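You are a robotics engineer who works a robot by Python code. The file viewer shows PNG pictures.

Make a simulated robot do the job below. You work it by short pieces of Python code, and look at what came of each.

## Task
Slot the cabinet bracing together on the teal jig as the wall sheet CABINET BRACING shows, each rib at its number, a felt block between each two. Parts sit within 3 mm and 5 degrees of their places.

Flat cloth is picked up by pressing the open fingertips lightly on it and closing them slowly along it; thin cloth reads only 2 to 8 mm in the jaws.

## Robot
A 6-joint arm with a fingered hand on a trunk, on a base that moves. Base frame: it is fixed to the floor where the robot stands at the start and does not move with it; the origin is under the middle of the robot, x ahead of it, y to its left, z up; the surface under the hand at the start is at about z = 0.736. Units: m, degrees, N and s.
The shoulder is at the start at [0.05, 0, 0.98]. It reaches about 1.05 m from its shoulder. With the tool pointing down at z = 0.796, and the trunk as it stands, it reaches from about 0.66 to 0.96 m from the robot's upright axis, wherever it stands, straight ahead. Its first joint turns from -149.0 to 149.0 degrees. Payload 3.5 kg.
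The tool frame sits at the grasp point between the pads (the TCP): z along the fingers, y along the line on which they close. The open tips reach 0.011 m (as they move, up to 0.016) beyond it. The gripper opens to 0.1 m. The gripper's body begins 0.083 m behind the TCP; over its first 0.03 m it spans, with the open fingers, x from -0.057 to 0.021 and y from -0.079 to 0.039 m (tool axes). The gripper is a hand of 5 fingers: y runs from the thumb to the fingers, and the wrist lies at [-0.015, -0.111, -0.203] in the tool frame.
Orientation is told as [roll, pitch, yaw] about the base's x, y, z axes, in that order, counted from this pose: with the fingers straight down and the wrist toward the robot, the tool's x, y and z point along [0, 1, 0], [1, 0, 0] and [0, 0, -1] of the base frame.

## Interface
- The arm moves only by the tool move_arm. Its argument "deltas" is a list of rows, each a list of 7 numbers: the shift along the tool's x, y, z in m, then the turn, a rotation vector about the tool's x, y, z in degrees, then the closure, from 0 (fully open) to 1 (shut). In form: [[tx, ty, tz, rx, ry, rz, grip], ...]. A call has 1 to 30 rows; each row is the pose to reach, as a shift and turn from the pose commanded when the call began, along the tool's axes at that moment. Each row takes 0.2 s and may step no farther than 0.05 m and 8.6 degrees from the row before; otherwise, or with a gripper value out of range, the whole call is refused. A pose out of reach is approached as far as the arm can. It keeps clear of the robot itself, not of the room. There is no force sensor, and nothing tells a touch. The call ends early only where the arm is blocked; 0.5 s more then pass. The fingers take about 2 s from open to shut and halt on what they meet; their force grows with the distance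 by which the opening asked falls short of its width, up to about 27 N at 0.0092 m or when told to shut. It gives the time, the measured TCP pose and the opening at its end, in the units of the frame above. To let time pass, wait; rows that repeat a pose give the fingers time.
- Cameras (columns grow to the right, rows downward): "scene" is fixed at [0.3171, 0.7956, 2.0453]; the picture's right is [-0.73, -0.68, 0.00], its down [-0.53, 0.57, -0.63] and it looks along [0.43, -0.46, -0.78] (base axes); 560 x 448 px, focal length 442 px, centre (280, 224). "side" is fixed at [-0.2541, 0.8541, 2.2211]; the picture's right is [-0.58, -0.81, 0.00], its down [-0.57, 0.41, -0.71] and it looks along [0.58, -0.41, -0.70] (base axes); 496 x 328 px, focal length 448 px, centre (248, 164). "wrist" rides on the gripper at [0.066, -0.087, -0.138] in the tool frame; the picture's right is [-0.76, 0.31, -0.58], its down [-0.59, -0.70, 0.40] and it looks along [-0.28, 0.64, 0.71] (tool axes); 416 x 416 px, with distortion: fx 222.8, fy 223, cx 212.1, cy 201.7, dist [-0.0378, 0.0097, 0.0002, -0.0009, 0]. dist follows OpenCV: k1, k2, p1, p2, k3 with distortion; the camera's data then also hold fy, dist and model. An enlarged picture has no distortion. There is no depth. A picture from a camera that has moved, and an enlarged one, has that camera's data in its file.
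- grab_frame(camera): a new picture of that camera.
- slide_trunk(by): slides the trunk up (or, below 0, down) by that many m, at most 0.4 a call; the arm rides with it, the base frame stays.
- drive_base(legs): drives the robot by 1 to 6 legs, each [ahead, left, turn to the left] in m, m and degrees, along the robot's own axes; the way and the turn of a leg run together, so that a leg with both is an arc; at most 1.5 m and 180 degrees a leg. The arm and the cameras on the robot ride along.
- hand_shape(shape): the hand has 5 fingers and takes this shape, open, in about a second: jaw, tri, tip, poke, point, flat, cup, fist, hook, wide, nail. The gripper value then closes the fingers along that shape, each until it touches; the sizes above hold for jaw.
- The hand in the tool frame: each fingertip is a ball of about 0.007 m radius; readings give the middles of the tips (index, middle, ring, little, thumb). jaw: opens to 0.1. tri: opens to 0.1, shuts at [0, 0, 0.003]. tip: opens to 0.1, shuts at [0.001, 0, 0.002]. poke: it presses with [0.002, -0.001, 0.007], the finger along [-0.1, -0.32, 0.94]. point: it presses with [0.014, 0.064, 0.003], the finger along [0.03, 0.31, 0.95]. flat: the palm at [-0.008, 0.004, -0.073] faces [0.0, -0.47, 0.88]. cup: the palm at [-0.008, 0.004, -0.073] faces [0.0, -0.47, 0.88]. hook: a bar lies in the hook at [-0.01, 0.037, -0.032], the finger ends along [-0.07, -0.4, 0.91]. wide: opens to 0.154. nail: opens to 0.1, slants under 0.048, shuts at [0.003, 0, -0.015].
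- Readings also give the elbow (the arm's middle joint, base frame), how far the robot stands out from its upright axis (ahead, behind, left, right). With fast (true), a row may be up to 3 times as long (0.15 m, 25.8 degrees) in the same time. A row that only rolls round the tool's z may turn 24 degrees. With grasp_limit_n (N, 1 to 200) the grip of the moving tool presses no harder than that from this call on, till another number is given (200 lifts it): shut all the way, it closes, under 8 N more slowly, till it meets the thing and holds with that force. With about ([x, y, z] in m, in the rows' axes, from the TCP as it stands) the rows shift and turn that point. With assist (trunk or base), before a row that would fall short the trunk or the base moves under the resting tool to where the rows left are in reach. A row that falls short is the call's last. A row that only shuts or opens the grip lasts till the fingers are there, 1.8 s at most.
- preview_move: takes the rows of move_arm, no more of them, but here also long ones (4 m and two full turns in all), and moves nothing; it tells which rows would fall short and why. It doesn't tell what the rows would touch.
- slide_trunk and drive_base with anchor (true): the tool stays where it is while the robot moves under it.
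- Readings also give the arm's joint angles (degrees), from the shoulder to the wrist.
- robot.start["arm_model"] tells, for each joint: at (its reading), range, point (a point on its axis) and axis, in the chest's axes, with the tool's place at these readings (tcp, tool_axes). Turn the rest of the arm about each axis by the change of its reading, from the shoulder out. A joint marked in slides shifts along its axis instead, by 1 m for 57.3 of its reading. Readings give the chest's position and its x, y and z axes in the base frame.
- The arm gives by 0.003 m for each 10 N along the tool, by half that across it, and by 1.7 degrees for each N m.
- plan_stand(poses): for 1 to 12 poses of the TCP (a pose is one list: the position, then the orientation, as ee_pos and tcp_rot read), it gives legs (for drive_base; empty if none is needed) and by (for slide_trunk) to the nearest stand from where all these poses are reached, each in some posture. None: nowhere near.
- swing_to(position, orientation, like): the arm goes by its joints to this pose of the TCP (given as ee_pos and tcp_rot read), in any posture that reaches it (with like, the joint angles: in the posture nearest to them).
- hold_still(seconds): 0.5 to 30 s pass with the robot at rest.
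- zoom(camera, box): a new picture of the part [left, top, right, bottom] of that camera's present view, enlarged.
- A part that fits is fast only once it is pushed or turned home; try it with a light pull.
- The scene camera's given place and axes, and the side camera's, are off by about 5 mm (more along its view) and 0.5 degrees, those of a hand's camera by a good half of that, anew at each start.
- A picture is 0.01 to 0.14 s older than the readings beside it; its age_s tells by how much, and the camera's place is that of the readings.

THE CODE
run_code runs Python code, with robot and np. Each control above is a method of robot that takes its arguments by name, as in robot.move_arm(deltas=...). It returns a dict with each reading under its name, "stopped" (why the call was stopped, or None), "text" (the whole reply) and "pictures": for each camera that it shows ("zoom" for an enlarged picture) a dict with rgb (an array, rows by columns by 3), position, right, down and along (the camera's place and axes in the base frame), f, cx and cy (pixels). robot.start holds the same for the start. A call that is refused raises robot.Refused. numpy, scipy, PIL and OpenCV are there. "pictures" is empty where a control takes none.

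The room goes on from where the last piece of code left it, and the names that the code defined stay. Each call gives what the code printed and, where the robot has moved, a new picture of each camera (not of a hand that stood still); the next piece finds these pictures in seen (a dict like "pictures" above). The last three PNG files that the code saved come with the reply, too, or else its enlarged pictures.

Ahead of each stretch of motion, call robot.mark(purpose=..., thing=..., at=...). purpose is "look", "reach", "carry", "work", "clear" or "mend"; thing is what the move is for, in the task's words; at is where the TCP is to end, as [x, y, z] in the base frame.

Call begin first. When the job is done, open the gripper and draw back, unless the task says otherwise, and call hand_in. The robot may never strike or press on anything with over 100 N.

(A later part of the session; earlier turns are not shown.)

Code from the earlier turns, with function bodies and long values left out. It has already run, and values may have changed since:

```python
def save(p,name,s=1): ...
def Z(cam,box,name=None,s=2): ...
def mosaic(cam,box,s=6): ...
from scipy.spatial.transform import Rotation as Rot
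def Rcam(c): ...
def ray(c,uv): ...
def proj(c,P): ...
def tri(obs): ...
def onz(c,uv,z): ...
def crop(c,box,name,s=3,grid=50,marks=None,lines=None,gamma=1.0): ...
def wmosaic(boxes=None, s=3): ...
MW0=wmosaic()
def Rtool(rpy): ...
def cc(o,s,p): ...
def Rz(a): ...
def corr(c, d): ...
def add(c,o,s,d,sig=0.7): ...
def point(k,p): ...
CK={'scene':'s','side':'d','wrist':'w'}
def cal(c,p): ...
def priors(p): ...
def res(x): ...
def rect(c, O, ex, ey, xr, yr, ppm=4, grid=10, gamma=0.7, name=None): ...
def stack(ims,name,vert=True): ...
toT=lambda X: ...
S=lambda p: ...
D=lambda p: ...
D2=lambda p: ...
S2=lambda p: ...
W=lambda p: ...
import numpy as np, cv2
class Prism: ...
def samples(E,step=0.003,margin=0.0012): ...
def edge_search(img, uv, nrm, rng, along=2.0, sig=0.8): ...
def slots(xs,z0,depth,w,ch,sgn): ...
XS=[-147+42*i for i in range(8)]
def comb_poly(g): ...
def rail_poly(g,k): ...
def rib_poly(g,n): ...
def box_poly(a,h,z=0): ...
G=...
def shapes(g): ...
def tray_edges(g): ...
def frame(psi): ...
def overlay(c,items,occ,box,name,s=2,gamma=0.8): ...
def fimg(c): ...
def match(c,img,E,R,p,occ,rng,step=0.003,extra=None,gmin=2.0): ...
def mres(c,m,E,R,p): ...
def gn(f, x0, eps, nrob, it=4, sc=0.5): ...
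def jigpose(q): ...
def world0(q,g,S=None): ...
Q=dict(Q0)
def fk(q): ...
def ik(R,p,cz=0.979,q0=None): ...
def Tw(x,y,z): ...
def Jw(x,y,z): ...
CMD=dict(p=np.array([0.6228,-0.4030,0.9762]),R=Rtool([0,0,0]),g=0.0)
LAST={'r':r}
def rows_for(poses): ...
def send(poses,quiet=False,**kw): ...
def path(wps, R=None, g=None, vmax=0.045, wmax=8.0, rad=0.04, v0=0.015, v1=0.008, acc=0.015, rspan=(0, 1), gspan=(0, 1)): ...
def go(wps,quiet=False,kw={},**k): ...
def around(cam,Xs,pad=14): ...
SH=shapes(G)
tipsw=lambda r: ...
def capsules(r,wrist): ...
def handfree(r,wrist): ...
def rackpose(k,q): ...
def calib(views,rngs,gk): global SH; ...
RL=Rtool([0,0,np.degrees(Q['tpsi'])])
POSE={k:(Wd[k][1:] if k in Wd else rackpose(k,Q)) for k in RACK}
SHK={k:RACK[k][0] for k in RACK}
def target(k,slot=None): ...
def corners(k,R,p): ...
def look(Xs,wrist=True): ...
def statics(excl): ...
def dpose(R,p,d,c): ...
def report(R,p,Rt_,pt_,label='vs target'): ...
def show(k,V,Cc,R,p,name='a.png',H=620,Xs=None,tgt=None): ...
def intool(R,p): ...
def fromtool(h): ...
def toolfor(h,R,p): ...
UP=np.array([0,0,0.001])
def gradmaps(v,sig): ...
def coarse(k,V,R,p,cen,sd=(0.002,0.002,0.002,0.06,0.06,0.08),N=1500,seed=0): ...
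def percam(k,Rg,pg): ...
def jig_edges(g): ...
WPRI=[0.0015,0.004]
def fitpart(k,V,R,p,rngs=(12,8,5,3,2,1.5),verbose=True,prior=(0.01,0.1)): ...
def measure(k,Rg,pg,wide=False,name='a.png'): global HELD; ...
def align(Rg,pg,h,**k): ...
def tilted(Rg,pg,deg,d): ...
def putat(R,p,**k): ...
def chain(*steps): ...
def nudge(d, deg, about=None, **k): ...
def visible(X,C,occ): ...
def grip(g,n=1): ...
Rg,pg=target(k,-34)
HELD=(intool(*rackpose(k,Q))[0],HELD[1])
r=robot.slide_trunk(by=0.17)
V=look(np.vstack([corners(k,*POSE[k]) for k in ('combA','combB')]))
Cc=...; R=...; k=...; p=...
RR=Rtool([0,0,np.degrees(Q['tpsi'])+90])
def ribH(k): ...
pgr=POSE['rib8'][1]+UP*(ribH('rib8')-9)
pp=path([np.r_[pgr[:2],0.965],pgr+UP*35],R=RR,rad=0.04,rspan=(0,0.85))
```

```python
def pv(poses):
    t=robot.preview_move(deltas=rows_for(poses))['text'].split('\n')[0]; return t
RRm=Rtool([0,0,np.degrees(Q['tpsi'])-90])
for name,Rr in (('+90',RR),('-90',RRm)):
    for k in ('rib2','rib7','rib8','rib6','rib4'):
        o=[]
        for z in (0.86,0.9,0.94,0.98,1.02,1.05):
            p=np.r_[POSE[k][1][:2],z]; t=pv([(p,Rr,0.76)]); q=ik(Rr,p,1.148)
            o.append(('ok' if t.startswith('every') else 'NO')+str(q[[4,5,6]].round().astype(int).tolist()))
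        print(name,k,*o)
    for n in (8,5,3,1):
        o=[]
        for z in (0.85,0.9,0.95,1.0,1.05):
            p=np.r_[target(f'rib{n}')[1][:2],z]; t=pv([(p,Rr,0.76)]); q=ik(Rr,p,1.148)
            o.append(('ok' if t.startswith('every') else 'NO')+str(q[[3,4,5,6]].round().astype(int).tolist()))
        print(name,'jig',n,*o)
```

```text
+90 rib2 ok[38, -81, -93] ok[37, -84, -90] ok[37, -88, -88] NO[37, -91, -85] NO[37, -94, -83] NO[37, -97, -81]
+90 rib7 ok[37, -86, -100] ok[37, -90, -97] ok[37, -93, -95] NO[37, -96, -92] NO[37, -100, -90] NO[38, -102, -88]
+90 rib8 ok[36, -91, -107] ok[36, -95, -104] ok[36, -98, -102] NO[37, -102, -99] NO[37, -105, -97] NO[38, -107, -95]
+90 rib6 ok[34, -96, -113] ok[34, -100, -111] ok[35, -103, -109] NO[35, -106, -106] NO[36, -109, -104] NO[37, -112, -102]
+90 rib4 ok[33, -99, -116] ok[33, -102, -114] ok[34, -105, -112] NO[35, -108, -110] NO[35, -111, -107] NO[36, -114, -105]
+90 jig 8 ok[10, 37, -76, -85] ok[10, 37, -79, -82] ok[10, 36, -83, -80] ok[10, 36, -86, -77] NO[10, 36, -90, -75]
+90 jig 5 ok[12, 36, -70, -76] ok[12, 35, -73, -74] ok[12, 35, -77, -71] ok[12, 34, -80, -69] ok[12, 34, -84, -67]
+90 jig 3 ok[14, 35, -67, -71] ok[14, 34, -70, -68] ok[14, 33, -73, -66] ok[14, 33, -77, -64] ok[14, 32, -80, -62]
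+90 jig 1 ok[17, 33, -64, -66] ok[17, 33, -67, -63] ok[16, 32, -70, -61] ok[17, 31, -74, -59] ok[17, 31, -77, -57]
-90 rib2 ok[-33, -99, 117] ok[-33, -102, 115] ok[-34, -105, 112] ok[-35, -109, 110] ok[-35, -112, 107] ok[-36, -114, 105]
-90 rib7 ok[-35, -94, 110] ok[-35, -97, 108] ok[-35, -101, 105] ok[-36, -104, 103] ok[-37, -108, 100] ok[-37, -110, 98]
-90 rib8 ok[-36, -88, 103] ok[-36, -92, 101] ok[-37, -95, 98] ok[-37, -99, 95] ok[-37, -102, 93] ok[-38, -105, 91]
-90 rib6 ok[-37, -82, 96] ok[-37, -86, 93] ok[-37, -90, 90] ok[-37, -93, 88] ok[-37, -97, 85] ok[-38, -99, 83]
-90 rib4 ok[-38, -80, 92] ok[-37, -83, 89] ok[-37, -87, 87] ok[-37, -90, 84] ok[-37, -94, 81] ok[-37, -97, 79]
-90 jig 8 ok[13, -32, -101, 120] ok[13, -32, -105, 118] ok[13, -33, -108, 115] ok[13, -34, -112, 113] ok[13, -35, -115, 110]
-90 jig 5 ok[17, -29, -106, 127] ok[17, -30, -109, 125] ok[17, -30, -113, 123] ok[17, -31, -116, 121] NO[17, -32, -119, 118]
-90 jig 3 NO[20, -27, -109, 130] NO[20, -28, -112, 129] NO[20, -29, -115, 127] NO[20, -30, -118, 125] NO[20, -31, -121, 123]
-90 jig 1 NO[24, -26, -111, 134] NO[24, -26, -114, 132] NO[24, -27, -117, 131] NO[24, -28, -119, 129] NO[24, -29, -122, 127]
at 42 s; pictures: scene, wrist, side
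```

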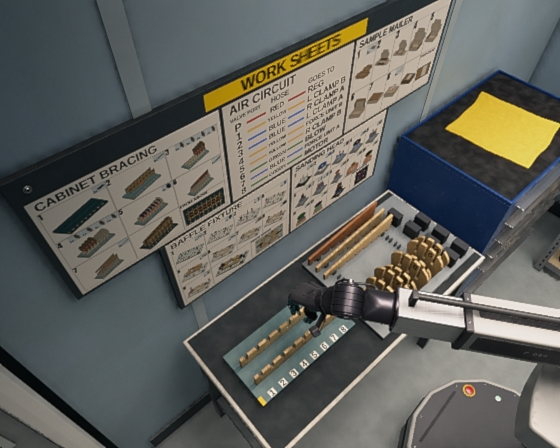

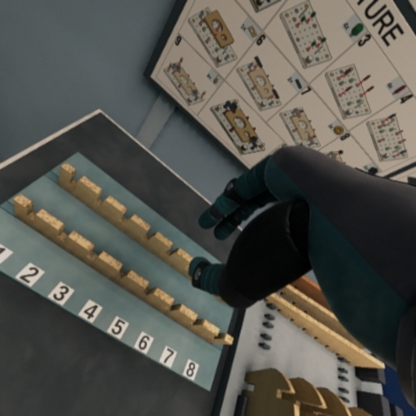

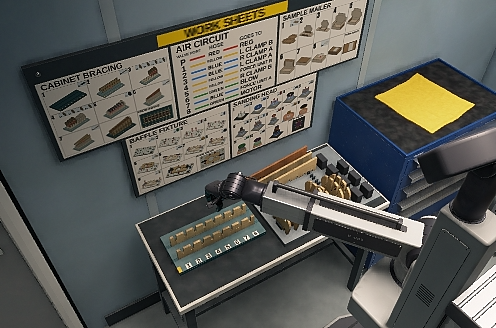

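```python
def lean(deg): return Rot.from_rotvec(frame(Q['tpsi'])[:,0]*np.radians(deg)).as_matrix()@RR
print(lean(10)[:,2])
for deg in (6,10,14,18):
    for k in ('rib2','rib8','rib6','rib4'):
        o=[]
        for z in (0.86,0.98,1.0,1.02,1.04,1.06):
            p=np.r_[POSE[k][1][:2],z]; t=pv([(p,lean(deg),0.76)]); q=ik(lean(deg),p,1.148)
            o.append(('ok' if t.startswith('every') else 'NO')+str(q[[3,5]].round().astype(int).tolist()))
        print(deg,k,*o)
```

```text
[ 0.173  -0.0151 -0.9848]
6 rib2 ok[2, -76] ok[2, -86] ok[2, -88] ok[2, -90] NO[2, -92] NO[3, -93]
6 rib8 ok[3, -87] ok[3, -97] ok[3, -99] NO[3, -101] NO[3, -102] NO[4, -104]
6 rib6 NO[5, -92] NO[4, -102] NO[5, -104] NO[5, -105] NO[5, -107] NO[5, -109]
6 rib4 NO[6, -95] NO[6, -104] NO[6, -106] NO[6, -108] NO[6, -109] NO[6, -111]
10 rib2 ok[1, -72] ok[1, -83] ok[1, -85] ok[1, -87] ok[2, -88] ok[2, -90]
10 rib8 NO[2, -84] NO[2, -94] NO[2, -96] NO[2, -98] NO[3, -100] NO[3, -101]
10 rib6 NO[4, -90] NO[4, -100] NO[4, -101] NO[4, -103] NO[4, -104] NO[4, -106]
10 rib4 NO[5, -92] NO[5, -102] NO[5, -104] NO[5, -105] NO[5, -107] NO[5, -108]
14 rib2 ok[1, -69] ok[0, -80] ok[0, -82] ok[1, -83] ok[1, -85] ok[1, -87]
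14 rib8 NO[2, -81] NO[1, -92] NO[1, -93] NO[2, -95] NO[2, -97] NO[2, -99]
14 rib6 NO[3, -87] NO[3, -97] NO[3, -99] NO[3, -100] NO[3, -102] NO[4, -103]
14 rib4 NO[4, -90] NO[4, -99] NO[4, -101] NO[4, -103] NO[4, -104] NO[5, -106]
18 rib2 NO[0, -65] NO[0, -76] NO[0, -78] NO[0, -80] NO[0, -82] NO[0, -84]
18 rib8 NO[1, -78] NO[1, -89] NO[1, -90] NO[1, -92] NO[1, -94] NO[1, -96]
18 rib6 NO[3, -84] NO[2, -94] NO[2, -96] NO[2, -98] NO[3, -99] NO[3, -101]
18 rib4 NO[4, -87] NO[3, -97] NO[3, -99] NO[4, -100] NO[4, -102] NO[4, -103]
at 42 s; pictures: scene, wrist, side
```

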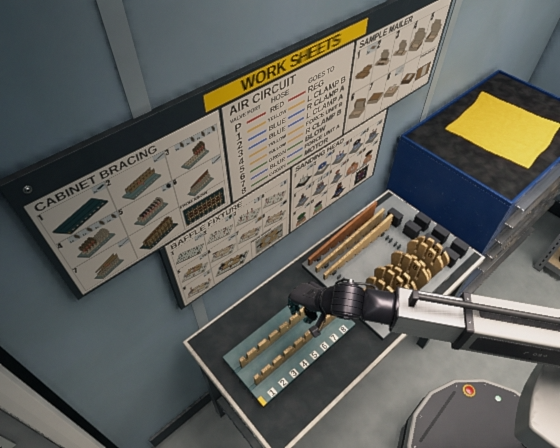

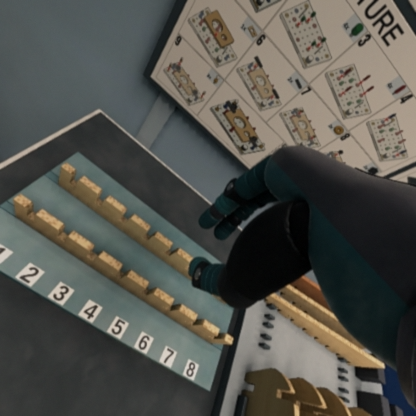

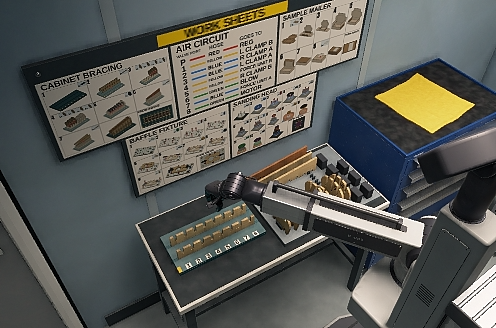

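```python
for deg,k,z in ((10,'rib8',0.86),(6,'rib6',0.86),(0,'rib8',0.98),(14,'rib8',1.02),(6,'rib8',1.04)):
    print(deg,k,z,pv([(np.r_[POSE[k][1][:2],z],lean(deg),0.76)]))
for deg in (0,6,10,14):
    for k in ('rib2','rib8','rib6','rib4'):
        xy=POSE[k][1][:2]; zs=[0.92,0.88]+list(np.arange(0.94,1.07,0.01))
        t=pv([(np.r_[xy,0.92],RL,0.76)]+[(np.r_[xy,z],lean(deg),0.76) for z in zs]); print(deg,k,t[:170])
```

```text
10 rib8 0.86 would fall short: row 1 (row 1: joint 3 at its end (1 is at the shoulder); short by 0.232 m and 45.0 degrees; another posture of the arm reaches the last pose; with assist the robot looks for a place from which the rows are in reach)
6 rib6 0.86 would fall short: row 1 (row 1: joint 3 at its end (1 is at the shoulder); short by 0.298 m and 49.0 degrees; another posture of the arm reaches the last pose; with assist the robot looks for a place from which the rows are in reach)
0 rib8 0.98 would fall short: row 1 (row 1: the arm would meet the robot's body; short by 0.07 m and 14.0 degrees; the last pose is in reach with the trunk moved by 0.05 m; with assist the robot looks for a place from which the rows are in reach)
14 rib8 1.02 would fall short: row 1 (row 1: joint 3 at its end (1 is at the shoulder); short by 0.246 m and 49.0 degrees; another posture of the arm reaches the last pose; with assist the robot looks for a place from which the rows are in reach)
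6 rib8 1.04 would fall short: row 1 (row 1: the arm would meet the robot's body; short by 0.076 m and 15.0 degrees; the last pose is in reach with the trunk moved by 0.05 m; with assist the robot looks for a place from which the rows are in reach)
0 rib2 would fall short: row 1, 2, 3, 4, 8, 9, 10, 11, 12, 13, 14, 15, 16, 17 (row 1: joint 3 at its end (1 is at the shoulder); short by 0.099 m and 1.0 degrees; no clear postu
0 rib8 would fall short: row 1, 2, 3, 4, 5, 6, 7, 8, 9, 10, 11, 12, 13, 14, 15, 16, 17 (row 1: joint 3 at its end (1 is at the shoulder); short by 0.243 m and 2.0 degrees; no cl
0 rib6 would fall short: row 1, 2, 3, 4, 5, 6, 7, 8, 9, 10, 11, 12, 13, 14, 15, 16, 17 (row 1: joint 3 at its end (1 is at the shoulder); short by 0.318 m and 2.0 degrees; no cl
0 rib4 would fall short: row 1, 2, 3, 4, 5, 6, 7, 8, 9, 10, 11, 12, 13, 14, 15, 16, 17 (row 1: joint 3 at its end (1 is at the shoulder); short by 0.359 m and 2.0 degrees; no cl
6 rib2 would fall short: row 1, 2, 3, 4, 5, 6, 7, 13, 14, 15, 16, 17 (row 1: joint 3 at its end (1 is at the shoulder); short by 0.099 m and 1.0 degrees; the last pose is in rea
6 rib8 would fall short: row 1, 2, 3, 4, 5, 6, 7, 8, 9, 10, 11, 12, 13, 14, 15, 16, 17 (row 1: joint 3 at its end (1 is at the shoulder); short by 0.243 m and 2.0 degrees; no cl
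6 rib6 would fall short: row 1, 2, 3, 4, 5, 6, 7, 8, 9, 10, 11, 14, 15, 16, 17 (row 1: joint 3 at its end (1 is at the shoulder); short by 0.318 m and 2.0 degrees; the last pose
6 rib4 would fall short: row 1, 2, 3, 4, 5, 6, 7, 8, 9, 16, 17 (row 1: joint 3 at its end (1 is at the shoulder); short by 0.359 m and 2.0 degrees; the last pose is in reach wit
10 rib2 would fall short: row 1, 2, 3, 4, 5, 6, 7, 8, 9, 10, 11, 17 (row 1: joint 3 at its end (1 is at the shoulder); short by 0.099 m and 1.0 degrees; the last pose is in reach
10 rib8 would fall short: row 1, 2, 3, 4, 5, 6, 7, 8, 9, 10, 11, 12, 13, 14, 15, 16, 17 (row 1: joint 3 at its end (1 is at the shoulder); short by 0.243 m and 2.0 degrees; the l
10 rib6 would fall short: row 1, 2, 3, 4, 5, 6, 7, 8, 9, 10, 11, 12, 13, 14 (row 1: joint 3 at its end (1 is at the shoulder); short by 0.318 m and 2.0 degrees; another posture o
10 rib4 would fall short: row 1, 2, 3, 4, 5, 6, 7, 8, 9, 10, 11, 12, 13 (row 1: joint 3 at its end (1 is at the shoulder); short by 0.359 m and 2.0 degrees; another posture of th
14 rib2 would fall short: row 1, 2, 3, 4, 5, 6, 7, 8, 9, 10, 11, 12, 13, 14, 15, 16, 17 (row 1: joint 3 at its end (1 is at the shoulder); short by 0.099 m and 1.0 degrees; anoth
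14 rib8 would fall short: row 1, 2, 3, 4, 5, 6, 7, 8, 9, 10, 11, 12, 13, 14, 15, 16, 17 (row 1: joint 3 at its end (1 is at the shoulder); short by 0.243 m and 2.0 degrees; anoth
14 rib6 would fall short: row 1, 2, 3, 4, 5, 6, 7, 8, 9, 10, 11, 12, 13, 14, 15, 16, 17 (row 1: joint 3 at its end (1 is at the shoulder); short by 0.318 m and 2.0 degrees; anoth
14 rib4 would fall short: row 1, 2, 3, 4, 5, 6, 7, 8, 9, 10, 11, 12, 13, 14, 15, 16 (row 1: joint 3 at its end (1 is at the shoulder); short by 0.359 m and 2.0 degrees; another p
at 42 s; pictures: scene, wrist, side
```

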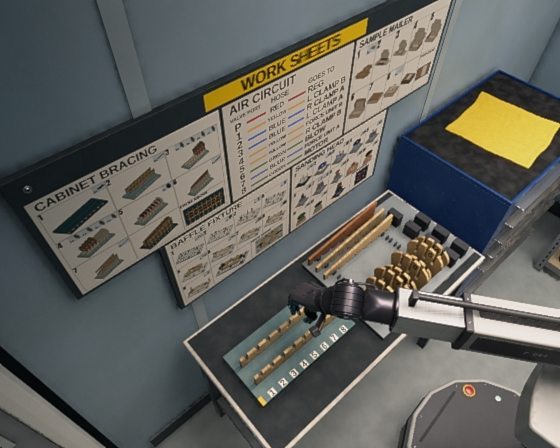

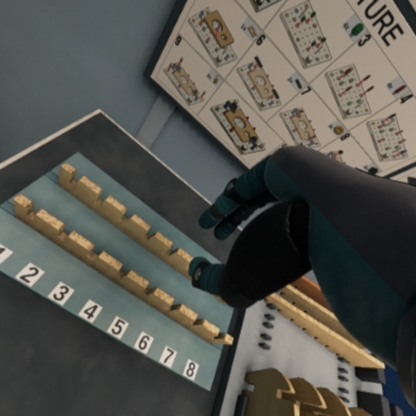

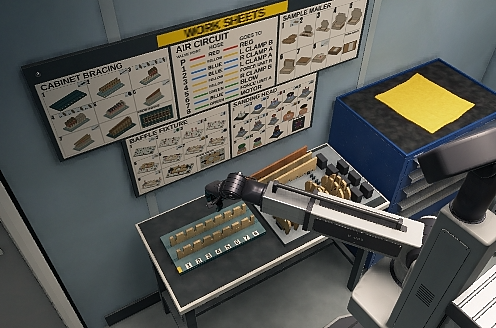

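```python
import re
for deg in (0,6,10,13):
    for k in ('rib2','rib7','rib8','rib6','rib4'):
        xy=POSE[k][1][:2]; zs=[0.92,0.86]+list(np.arange(0.94,1.075,0.01))
        t=pv([(np.array([0.68,0.15,0.93]),lean(deg),0.76)]+[(np.r_[xy,z],lean(deg),0.76) for z in zs])
        m=re.search(r'row (\d+)',t); print(deg,k,'first bad z',round(zs[int(m.group(1))-2],2) if m else None,t[t.find('('):][:60])
```

```text
0 rib2 first bad z 0.98 (row 8: the arm would meet the robot's body; short by 0.01 m
0 rib7 first bad z 0.97 (row 7: the arm would meet the robot's body; short by 0.008 
0 rib8 first bad z 0.97 (row 7: the arm would meet the robot's body; short by 0.006 
0 rib6 first bad z 0.99 (row 9: the arm would meet the robot's body; short by 0.012 
0 rib4 first bad z 1.0 (row 10: the arm would meet the robot's body; short by 0.009
6 rib2 first bad z 1.03 (row 13: the arm would meet the robot's body; short by 0.006
6 rib7 first bad z 1.02 (row 12: the arm would meet the robot's body; short by 0.006
6 rib8 first bad z 1.03 (row 13: the arm would meet the robot's body; short by 0.011
6 rib6 first bad z 1.04 (row 14: the arm would meet the robot's body; short by 0.005
6 rib4 first bad z 1.06 (row 16: the arm would meet the robot's body; short by 0.01 
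10 rib2 first bad z 1.07 (row 17: the arm would meet the robot's body; short by 0.011
10 rib7 first bad z 1.06 (row 16: the arm would meet the robot's body; short by 0.011
10 rib8 first bad z 1.06 (row 16: the arm would meet the robot's body; short by 0.006
10 rib6 first bad z None h
10 rib4 first bad z None h
13 rib2 first bad z None h
13 rib7 first bad z None h
13 rib8 first bad z None h
13 rib6 first bad z None h
13 rib4 first bad z None h
at 42 s; pictures: scene, wrist, side
```

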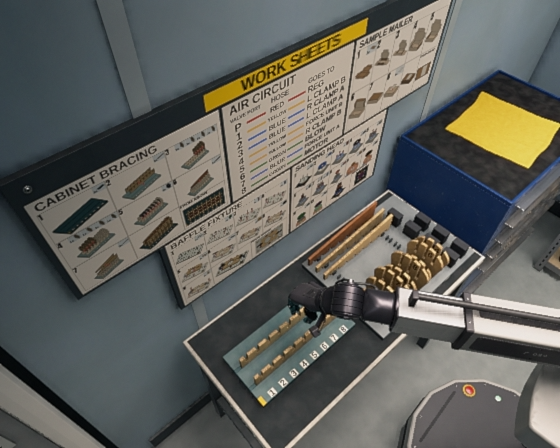

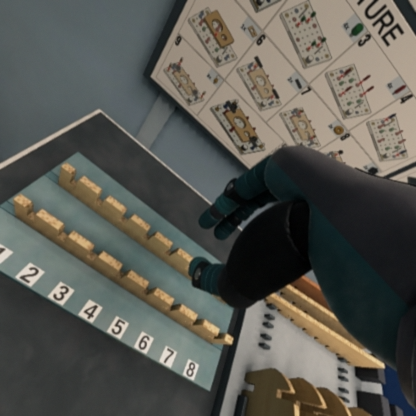

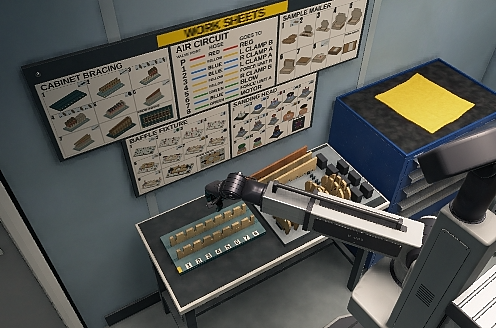

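```python
RB=lean(10)
def ribgrasp(k,depth=14):
    R,p=POSE[k]; F_=frame(Q['tpsi'])
    return p+UP*(ribH(k)-depth)-RB@np.array([0,-0.0008,0.003])
k='rib8'; pgr=ribgrasp(k)
robot.mark(purpose='reach',thing='rib 8',at=[float(v) for v in pgr])
pp=path([np.array([0.655,0.10,0.97]),np.r_[pgr[:2],0.96],pgr+UP*32],R=RB,rad=[0.1,0.035],rspan=(0,0.72),wmax=8.4); t=pv(pp); print(len(pp),t)
HEN=np.array([0.066,-0.087,-0.138]); HER=Rcam(MW0)@Rtool([0,0,0.03])
def selfloc(v,excl=(),rngs=(9,6,4,3,2,2)):
    St=statics(excl); occ=[(SH[SHK[j]],)+tuple(POSE[j]) for j in POSE]; c0=cal(v,Q); hf=handfree(v['r'],True); dw=np.zeros(6)
    for rng in rngs:
        c=corr(c0,dw); M=[(j,m) for j in St for m in [match(c,fimg(v),*St[j],occ,rng,extra=hf)] if m]; nr=sum(len(m['I']) for _,m in M)
        f=lambda x:np.concatenate([mres(corr(c0,x),m,*St[j])*0.7 for j,m in M]+[x[:3]/WPRI[0],x[3:]/WPRI[1]])
        dw,res_,_=gn(f,dw,np.full(6,1e-5),nr,sc=max(0.4,rng/6))
    return corr(c0,dw),nr,np.median(abs(res_[:nr]))/0.7
def toolfromcam(v,c):
    c0=cal(v,Q); D=Rcam(c).T@Rcam(c0); Rn=Rcam(v).T@HER; pn=v['position']-Rn@HEN
    return D@Rn,c['position']+D@(pn-c0['position'])
def tipcircles(v,c,name,box=(520,560,860,1000),s=2):
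    Rt_,pt_=toolfromcam(v,c); L=[]
    for t in np.array(v['r']['fingertips'])[[0,1,4]]:
        X=pt_+Rt_@t; u=proj(c,X); rad=c['f']*0.007/((X-c['position'])@c['along'])
        a=np.linspace(0,2*np.pi,25); q=u+rad*np.c_[np.cos(a),np.sin(a)]; L+=[(q[i],q[i+1],(255,255,0)) for i in range(24)]
    return crop(v,box,name,s,0,lines=L,gamma=0.6)
if t.startswith('every'):
    r=send(pp); v=wmosaic(); v['r']=r; c,nr,e=selfloc(v); Rt_,pt_=toolfromcam(v,c)
    print(nr,e,'tool-cmd',((pt_-CMD['p'])*1000).round(1),np.degrees(Rot.from_matrix(Rt_@CMD['R'].T).as_rotvec()).round(2))
    c=dict(c,rgb=v['rgb']); occ=[(SH[SHK[j]],)+tuple(POSE[j]) for j in POSE]
    stack([overlay(c,[(E,R,p,(255,0,0)) for E,R,p in statics([]).values()],occ,[0,0,1320,1320],None,0.68),tipcircles(v,c,None)],'a.png',False)
```

```text
17 every row is in reach
t 45.3 rows 17 err [ 2.5 -0.1 -1. ] [ 0.23  0.28 -0.22] w 0.0245 stop None
2199 0.34493624928178557 tool-cmd [ 0.7 -0.5  0.5] [-0.13  0.28 -0.34]
at 45 s; pictures: scene, wrist, side, a.png
```

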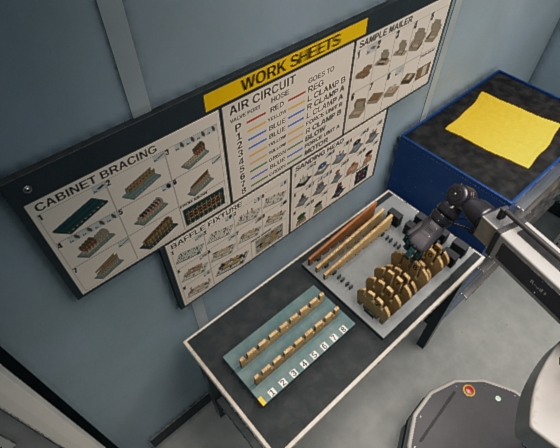

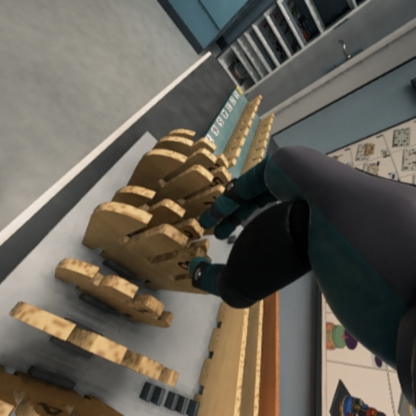

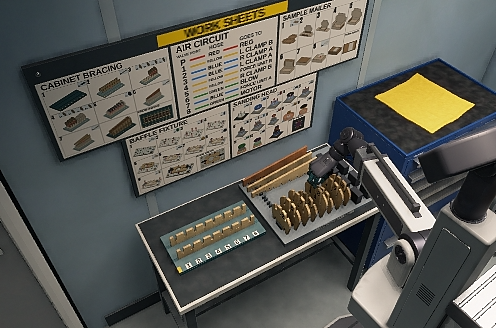

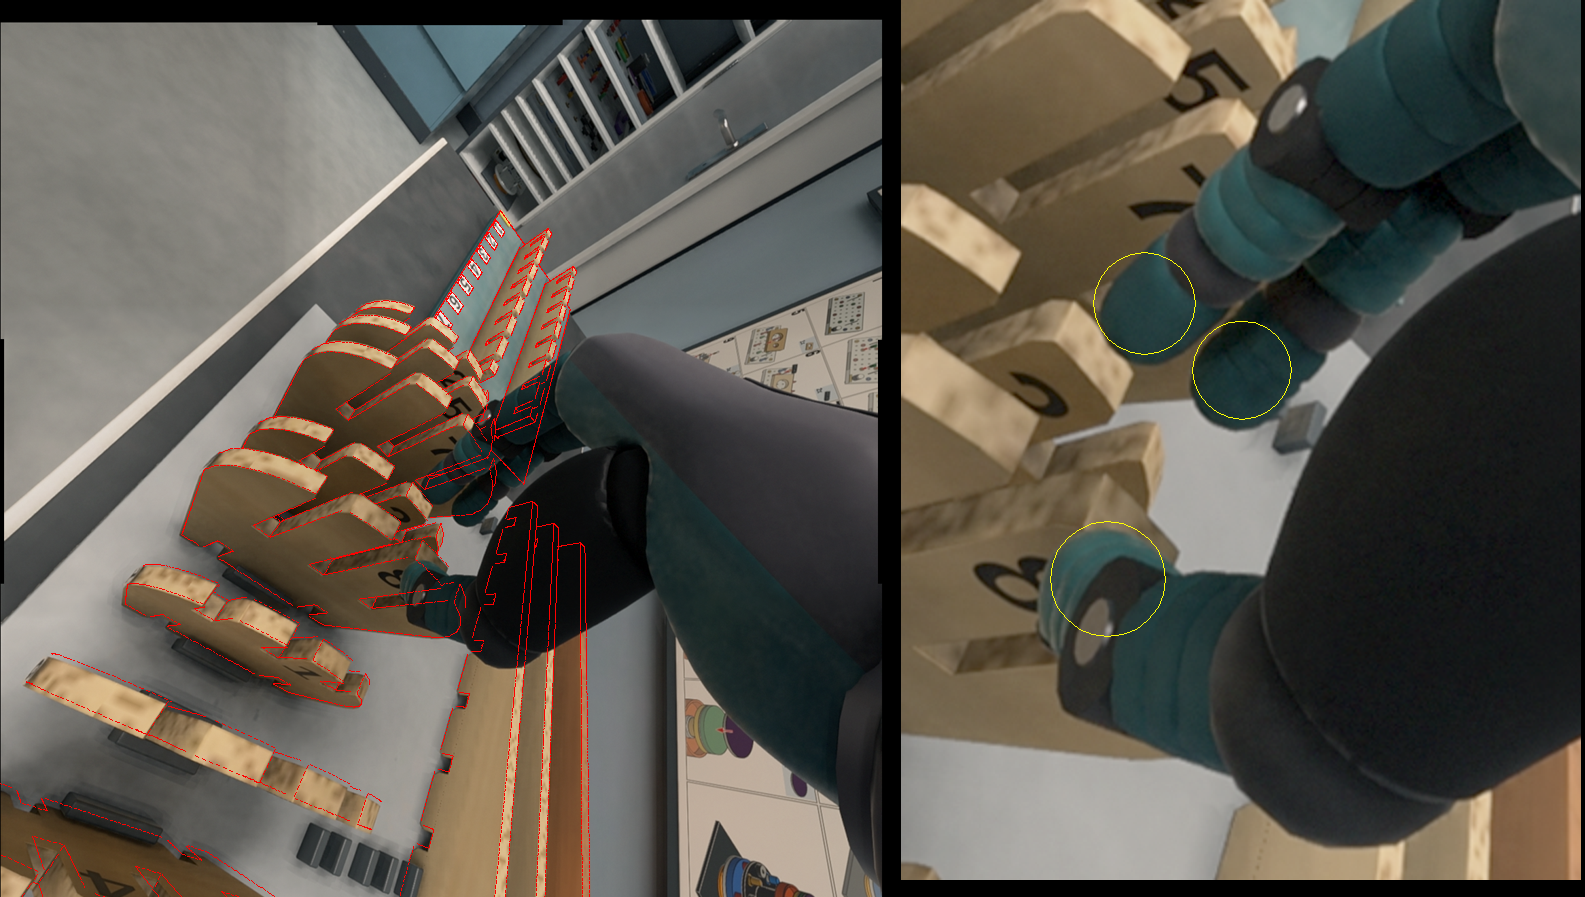

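```python
c,nr,e=selfloc(v,rngs=(20,16,12,9,9,6,6,4,3,2,2)); Rt_,pt_=toolfromcam(v,c); WR8=v
print(nr,e,'tool-cmd',((pt_-CMD['p'])*1000).round(1),np.degrees(Rot.from_matrix(Rt_@CMD['R'].T).as_rotvec()).round(2))
c=dict(c,rgb=v['rgb'])
ims=[overlay(c,[(E,R,p,(255,0,0)) for E,R,p in statics([]).values()],occ,[0,500,800,1320],None,1.0)]
for cam in ('scene','side'):
    s=around(cam,[CMD['p']],8); cs_=cal(s,Q); L=[]
    for t in np.array(r['fingertips'])[[0,1,4]]:
        X=pt_+Rt_@t; u=proj(cs_,X); rad=cs_['f']*0.007/((X-cs_['position'])@cs_['along']); a=np.linspace(0,2*np.pi,25); q=u+rad*np.c_[np.cos(a),np.sin(a)]; L+=[(q[i],q[i+1],(255,255,0)) for i in range(24)]
    u=proj(cs_,CMD['p']); ims.append(crop(s,[u[0]-60,u[1]-80,u[0]+60,u[1]+70],None,4.5,0,lines=L,gamma=0.6))
stack(ims,'a.png',False)
```

```text
2497 0.25691708630439014 tool-cmd [ 1.4  0.8 -1. ] [-0.03  0.12 -0.25]
at 45 s; pictures: a.png
```

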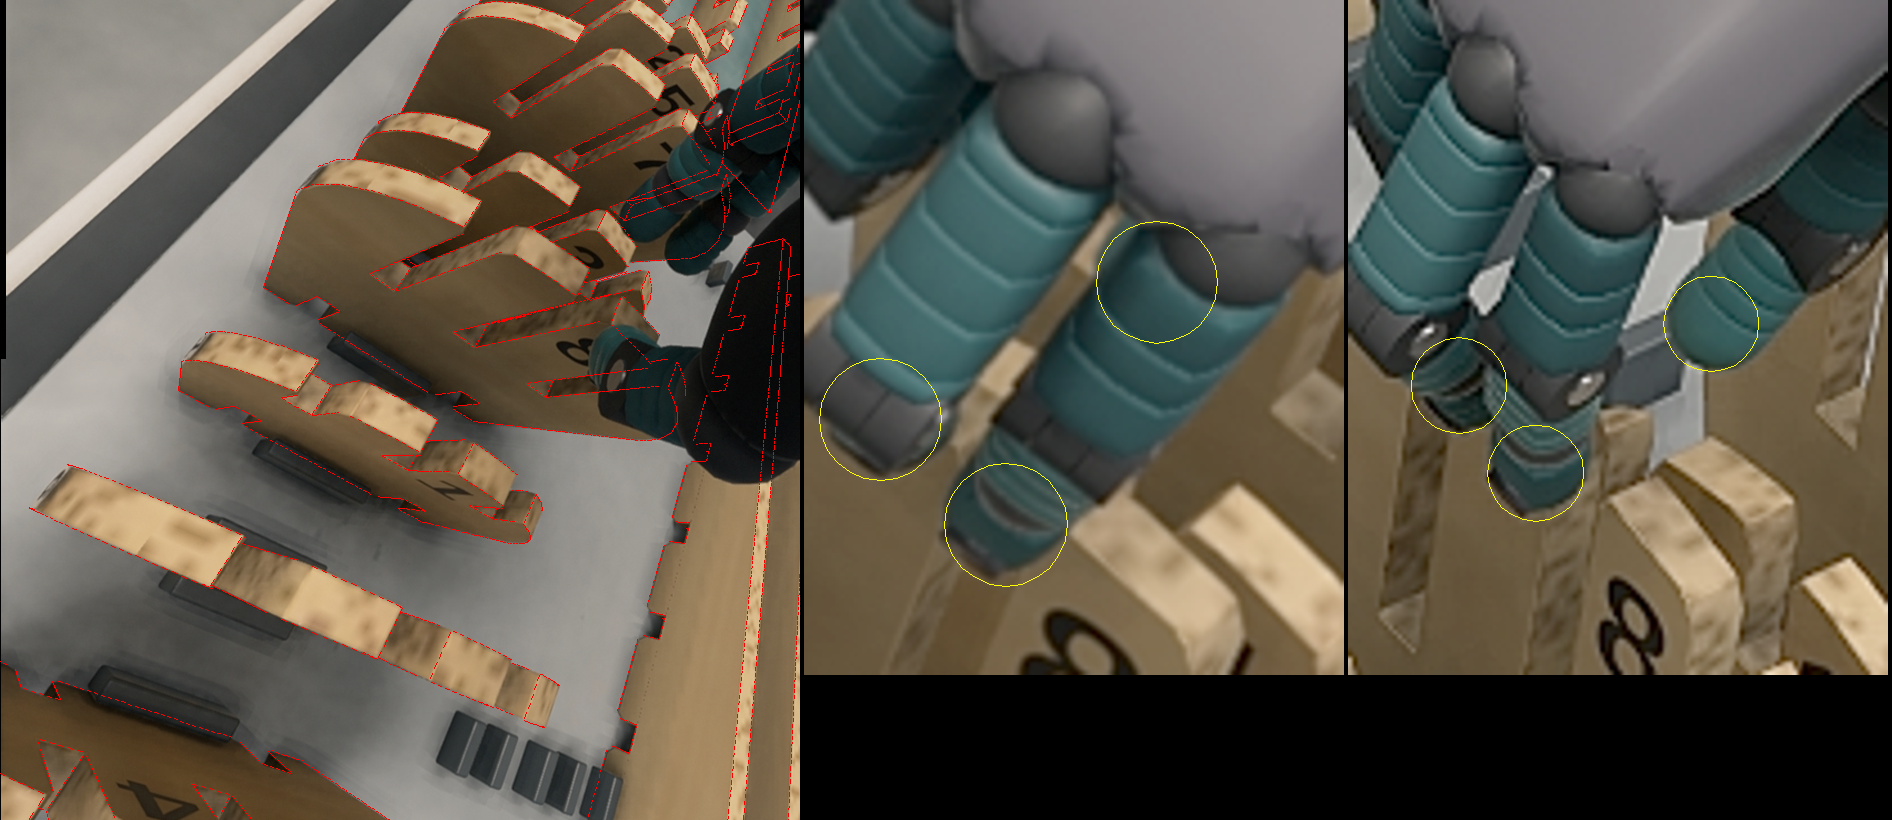

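```python
def cal0(c,p): return corr(c,np.array([p[CK[c['cam']]+str(i)] for i in range(6)]))
def cal(c,p):
    o=cal0(c,p); return corr(o,c['fix']) if 'fix' in c else o
def selfloc(v,held=None,rngs=(18,14,10,8,6,6,4,3,2)):
    St=statics([held[0]] if held else []); occ=[(SH[SHK[j]],)+(tuple(held[1:]) if held and j==held[0] else tuple(POSE[j])) for j in POSE]; c0=cal0(v,Q); hf=handfree(v['r'],True); dw=np.zeros(6)
    for rng in rngs:
        c=corr(c0,dw); M=[(j,m) for j in St for m in [match(c,fimg(v),*St[j],occ,rng,step=0.004,extra=hf)] if m]; nr=sum(len(m['I']) for _,m in M)
        f=lambda x:np.concatenate([mres(corr(c0,x),m,*St[j])*0.7 for j,m in M]+[x[:3]/WPRI[0],x[3:]/WPRI[1]])
        dw,res_,_=gn(f,dw,np.full(6,1e-5),nr,sc=max(0.4,rng/5))
    v['fix']=dw; return corr(c0,dw),nr,np.median(abs(res_[:nr]))/0.7
def toolfromcam(v,c):
    c0=cal0(v,Q); D=Rcam(c).T@Rcam(c0); Rn=Rcam(v).T@HER; pn=v['position']-Rn@HEN
    return D@Rn,c['position']+D@(pn-c0['position'])
def toolerr(v,c):
    Rt_,pt_=toolfromcam(v,c); e=pt_-CMD['p']; print('tool-cmd',(e*1000).round(1),np.degrees(Rot.from_matrix(Rt_@CMD['R'].T).as_rotvec()).round(2)); return e
OFFR=np.array([0.0018,0.0001,-0.0005])
pg_=pgr-OFFR
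pp=chain(lambda:path([pg_+UP*15,pg_],R=RB,rad=0.01,v0=0.01,v1=0.006),lambda:grip(1.0))
r=send(pp); print(r['fingertips'])
def checkgrasp(k):
    global HELD
    v=wmosaic(); v['r']=LAST['r']; c,nr,e=selfloc(v,(k,)+tuple(POSE[k])); toolerr(v,c)
    R,p,Cc,q=fitpart(k,[v],*POSE[k],rngs=(8,6,4,3,2,1.5)); report(R,p,*POSE[k],'vs rack'); HELD=intool(R,p); LAST.update(R=R,p=p,V=[v],Cc=Cc)
    pr=SH[SHK[k]]; occ=[(SH[SHK[j]],)+tuple(POSE[j]) for j in POSE if j!=k]+[(pr,R,p)]
    overlay(dict(Cc[0],rgb=v['rgb']),[(pr.E,R,p,(255,0,0))],occ,[200,550,850,1050],'a.png',1.2,gamma=0.6)
checkgrasp(k)
```

```text
t 47.5 rows 4 err [ 1.2 -0.4  0.4] [ 0.22  0.18 -0.22] w 0.0077 stop None
[[0.009, 0.0113, 0.0032], [-0.0094, 0.009, 0.0045], [-0.0231, -0.0161, -0.0405], [-0.0331, -0.016, -0.0487], [-0.0005, -0.0125, 0.0032]]
tool-cmd [0.5 0.6 1.2] [-0.07  0.12 -0.23]
fit rib8 [(411, 0.19)] wfix [-0. -0.  0.] [ 0.   -0.01  0.  ]
vs rack (right,away,up) mm [ 0.26 -0.07  0.07] deg [-0.03  1.05 -0.74]
at 47 s; pictures: scene, wrist, side, a.png
```

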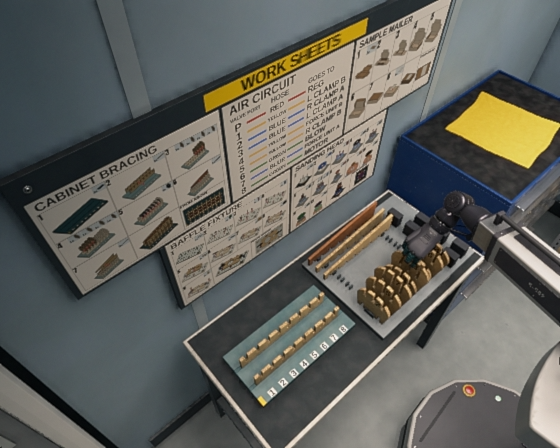

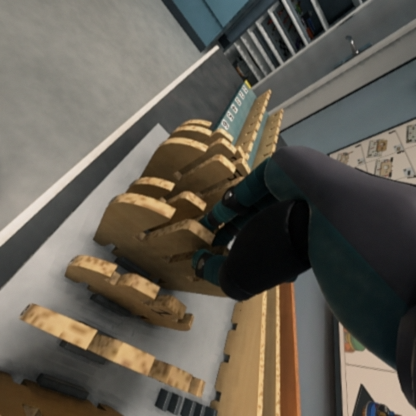

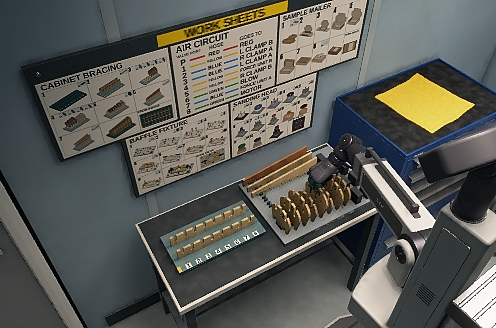

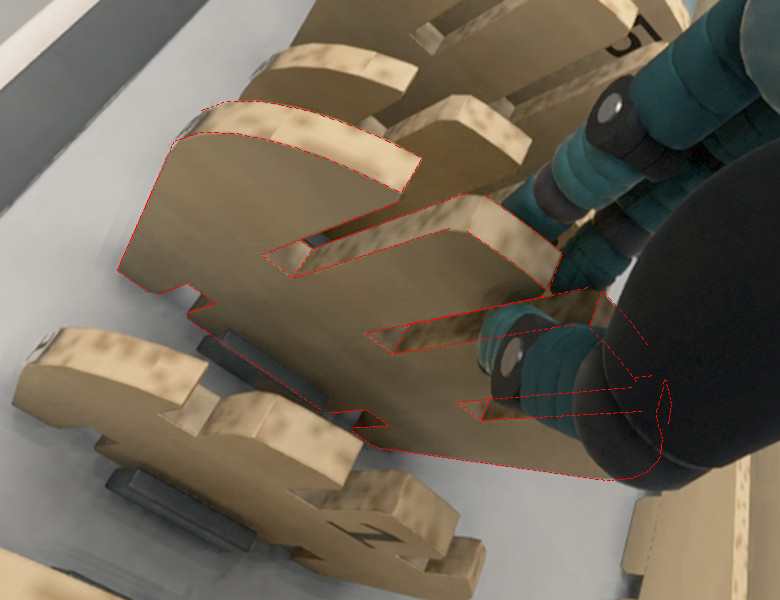

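```python
def measure(k,Rg,pg,wide=False,name='a.png'):
    global HELD
    R,p=fromtool(HELD); V=look(corners(k,R,p)); c,nr,e=selfloc(V[2],(k,R,p))
    R,p=coarse(k,V,R,p,CMD['p'],sd=(0.002,0.002,0.002,0.05,0.05,0.07) if wide else (0.001,0.001,0.001,0.015,0.015,0.02),N=1500 if wide else 600)
    R,p,Cc,q=fitpart(k,V,R,p,rngs=(5,4,3,2.5,2,1.5,1.5)); d,a=report(R,p,Rg,pg); HELD=intool(R,p); LAST.update(V=V,Cc=Cc,R=R,p=p)
    if name: show(k,V,Cc,R,p,name,H=400)
    print('tips',(np.array(LAST['r']['fingertips'])[[0,1,4]]*1000).round(1).tolist(),end=' '); toolerr(V[2],Cc[2])
    return d,a
def ribtarget(k):
    R,p=target(k); n=int(k[3]); c=[POSE[j][1]+POSE[j][0]@np.array([XS[n-1],0,45])*1e-3 for j in ('combA','combB')]
    m=(c[0]+c[1])/2; d=c[0]-c[1]; psi=np.arctan2(d[1],d[0])
    return frame((psi+Q['jpsi'])/2)@Rz(-np.pi/2),np.r_[m[:2],p[2]]
def carry_rib(k,lift,hover=60,tilt=None):
    global HELD
    Rg,pg=ribtarget(k); gp=LAST['p']+LAST['R']@np.array([0,0,(ribH(k)-14)*1e-3]); Rn=POSE[k][0] if tilt is None else tilt
    HELD=intool(Rn,gp-Rn@np.array([0,0,(ribH(k)-14)*1e-3]))
    Rt_,pt_=toolfor(HELD,Rg,pg)
    robot.mark(purpose='carry',thing='rib '+k[3],at=[float(v) for v in pt_])
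    pp=grip(1.0)+path([CMD['p']+UP*lift,np.r_[pt_[:2],CMD['p'][2]+lift*1e-3],pt_+UP*hover],R=Rt_,rad=[0.03,0.03],v0=0.006,v1=0.005,acc=0.010,vmax=0.042,rspan=(0.3,0.8))
    t=pv(pp)
    if not t.startswith('every'): raise RuntimeError(t)
    send(pp); return Rg,pg
Rg,pg=carry_rib(k,150); measure(k,Rg,pg,wide=True); percam(k,Rg,pg)
```

```text
t 51.4 rows 18 err [ 2.3 -0.1  0. ] [0.23 0.28 0.03] w 0.0042 stop None
fit rib8 [(444, 0.28), (406, 0.16), (433, 0.25)] wfix [ 0.  -0.2 -0.1] [0.03 0.   0.  ]
vs target (right,away,up) mm [ 2.15  1.39 53.79] deg [ 0.33 -0.87  1.43]
tips [[9.4, 5.9, 2.2], [-9.4, 7.0, 2.4], [-0.5, -10.6, 2.0]] tool-cmd [ 1.9  1.4 -0.9] [-0.05  0.07  0.03]
scene[(440, 0.23)] (right,away,up) mm [ 2.25  1.26 53.83] deg [ 0.23 -0.91  1.42]
side[(405, 0.12)] (right,away,up) mm [ 2.02  1.36 53.73] deg [ 0.35 -0.82  1.42]
wrist[(434, 0.23)] (right,away,up) mm [ 2.05  1.52 53.61] deg [ 0.38 -0.85  1.46]
at 51 s; pictures: scene, wrist, side, a.png
```

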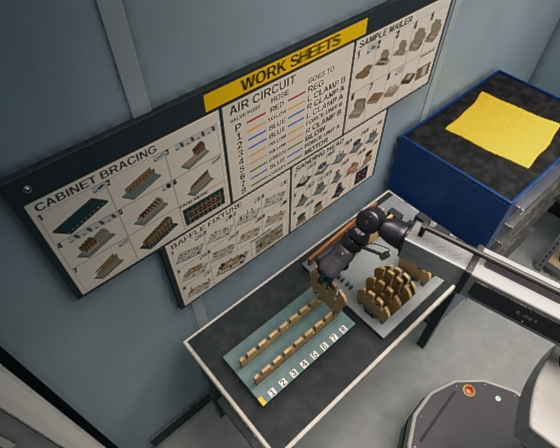

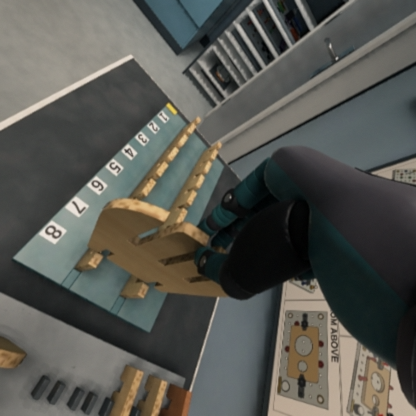

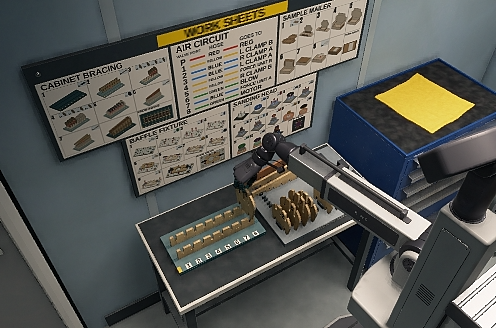

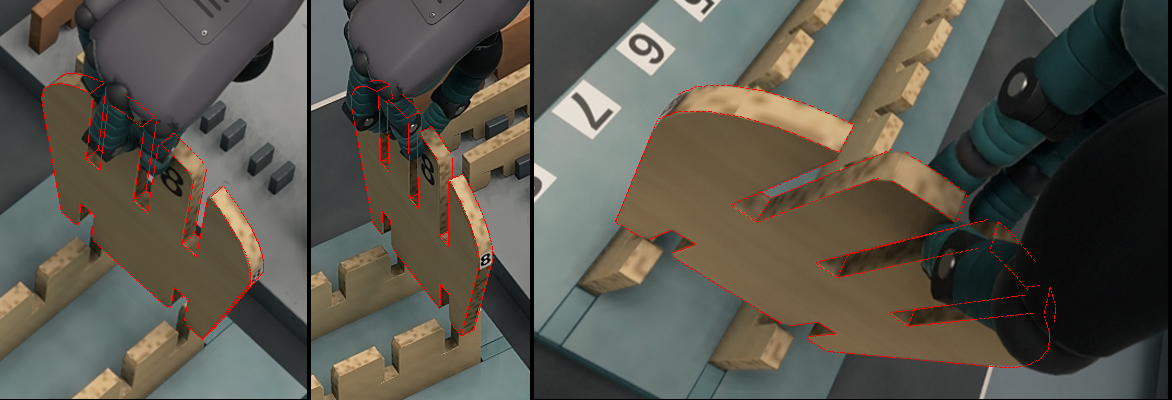

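```python
def insert(Rg,pg,h0,press=1.5,v=0.009):
    R1,p1=toolfor(HELD,Rg,pg+UP*h0); R2,p2=toolfor(HELD,Rg,pg-UP*press)
    return chain(lambda:path([p1],R=R1,v0=0.004,v1=0.004,acc=0.003,wmax=1.2),lambda:path([p2],R=R2,v0=0.005,v1=0.003,acc=0.003,vmax=v))
send(insert(Rg,pg,51)); measure(k,Rg,pg)
```

```text
t 53.7 rows 10 err [2.3 0.7 2.5] [-0.09 -0.14 -0.04] w 0.0043 stop None
fit rib8 [(380, 0.23), (332, 0.12), (390, 0.28)] wfix [-0.1 -0.1 -0.1] [ 0.01 -0.03  0.01]
vs target (right,away,up) mm [ 0.31 -0.14  1.15] deg [ 0.07 -0.12  0.08]
tips [[8.5, 6.7, 1.3], [-9.4, 7.0, 2.4], [-1.4, -11.2, 1.9]] tool-cmd [1.6 1.5 1.1] [-0.26 -0.26 -0.05]
at 54 s; pictures: scene, wrist, side, a.png
```

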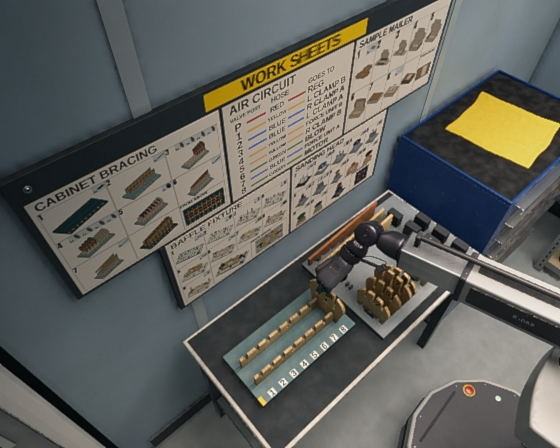

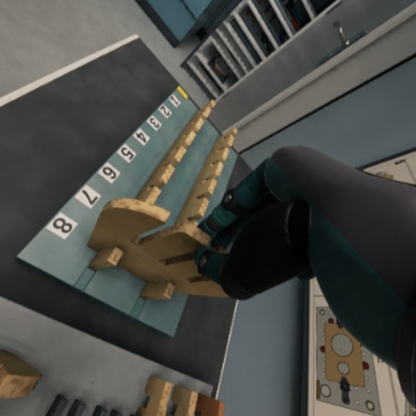

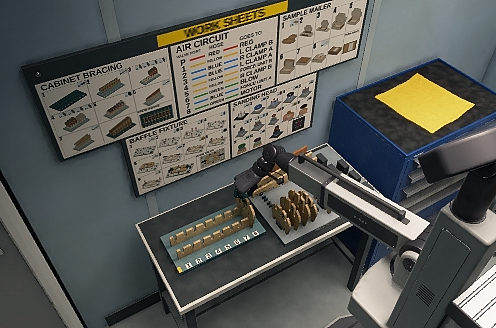

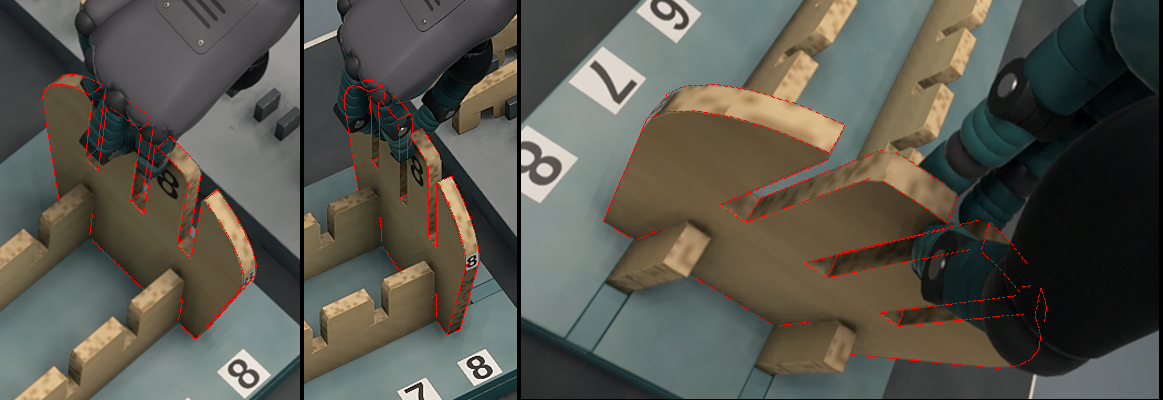

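```python
robot.mark(purpose='work',thing='rib 8',at=[float(v) for v in CMD['p']-UP*3])
send(path([CMD['p']-UP*3],v0=0.0015,v1=0.0015,vmax=0.0015)); measure(k,Rg,pg)
V=LAST['V']; R,p=LAST['R'],LAST['p']
stack([rect(dict(c_,rgb=v_['rgb']),p+R[:,1]*0.0045*s_,R[:,0]*-s_,R[:,2],(-70,70),(-15,60),ppm=4.5,gamma=0.5) for c_,v_,s_ in zip(LAST['Cc'],V,(-1,-1,1))],'a.png',False)
```

```text
t 54.7 rows 3 err [1.8 0.7 3.8] [-0.09 -0.14 -0.04] w 0.0043 stop None
fit rib8 [(374, 0.24), (332, 0.15), (369, 0.26)] wfix [-0.3 -0.2 -0.1] [ 0.02 -0.05  0.03]
vs target (right,away,up) mm [ 0.29 -0.22  1.11] deg [ 0.07 -0.01  0.13]
tips [[8.5, 6.7, 1.3], [-8.6, 5.7, 2.5], [-1.5, -10.8, 2.7]] tool-cmd [1.4 1.5 2.9] [-0.27 -0.32 -0.07]
at 55 s; pictures: scene, wrist, side, a.png
```

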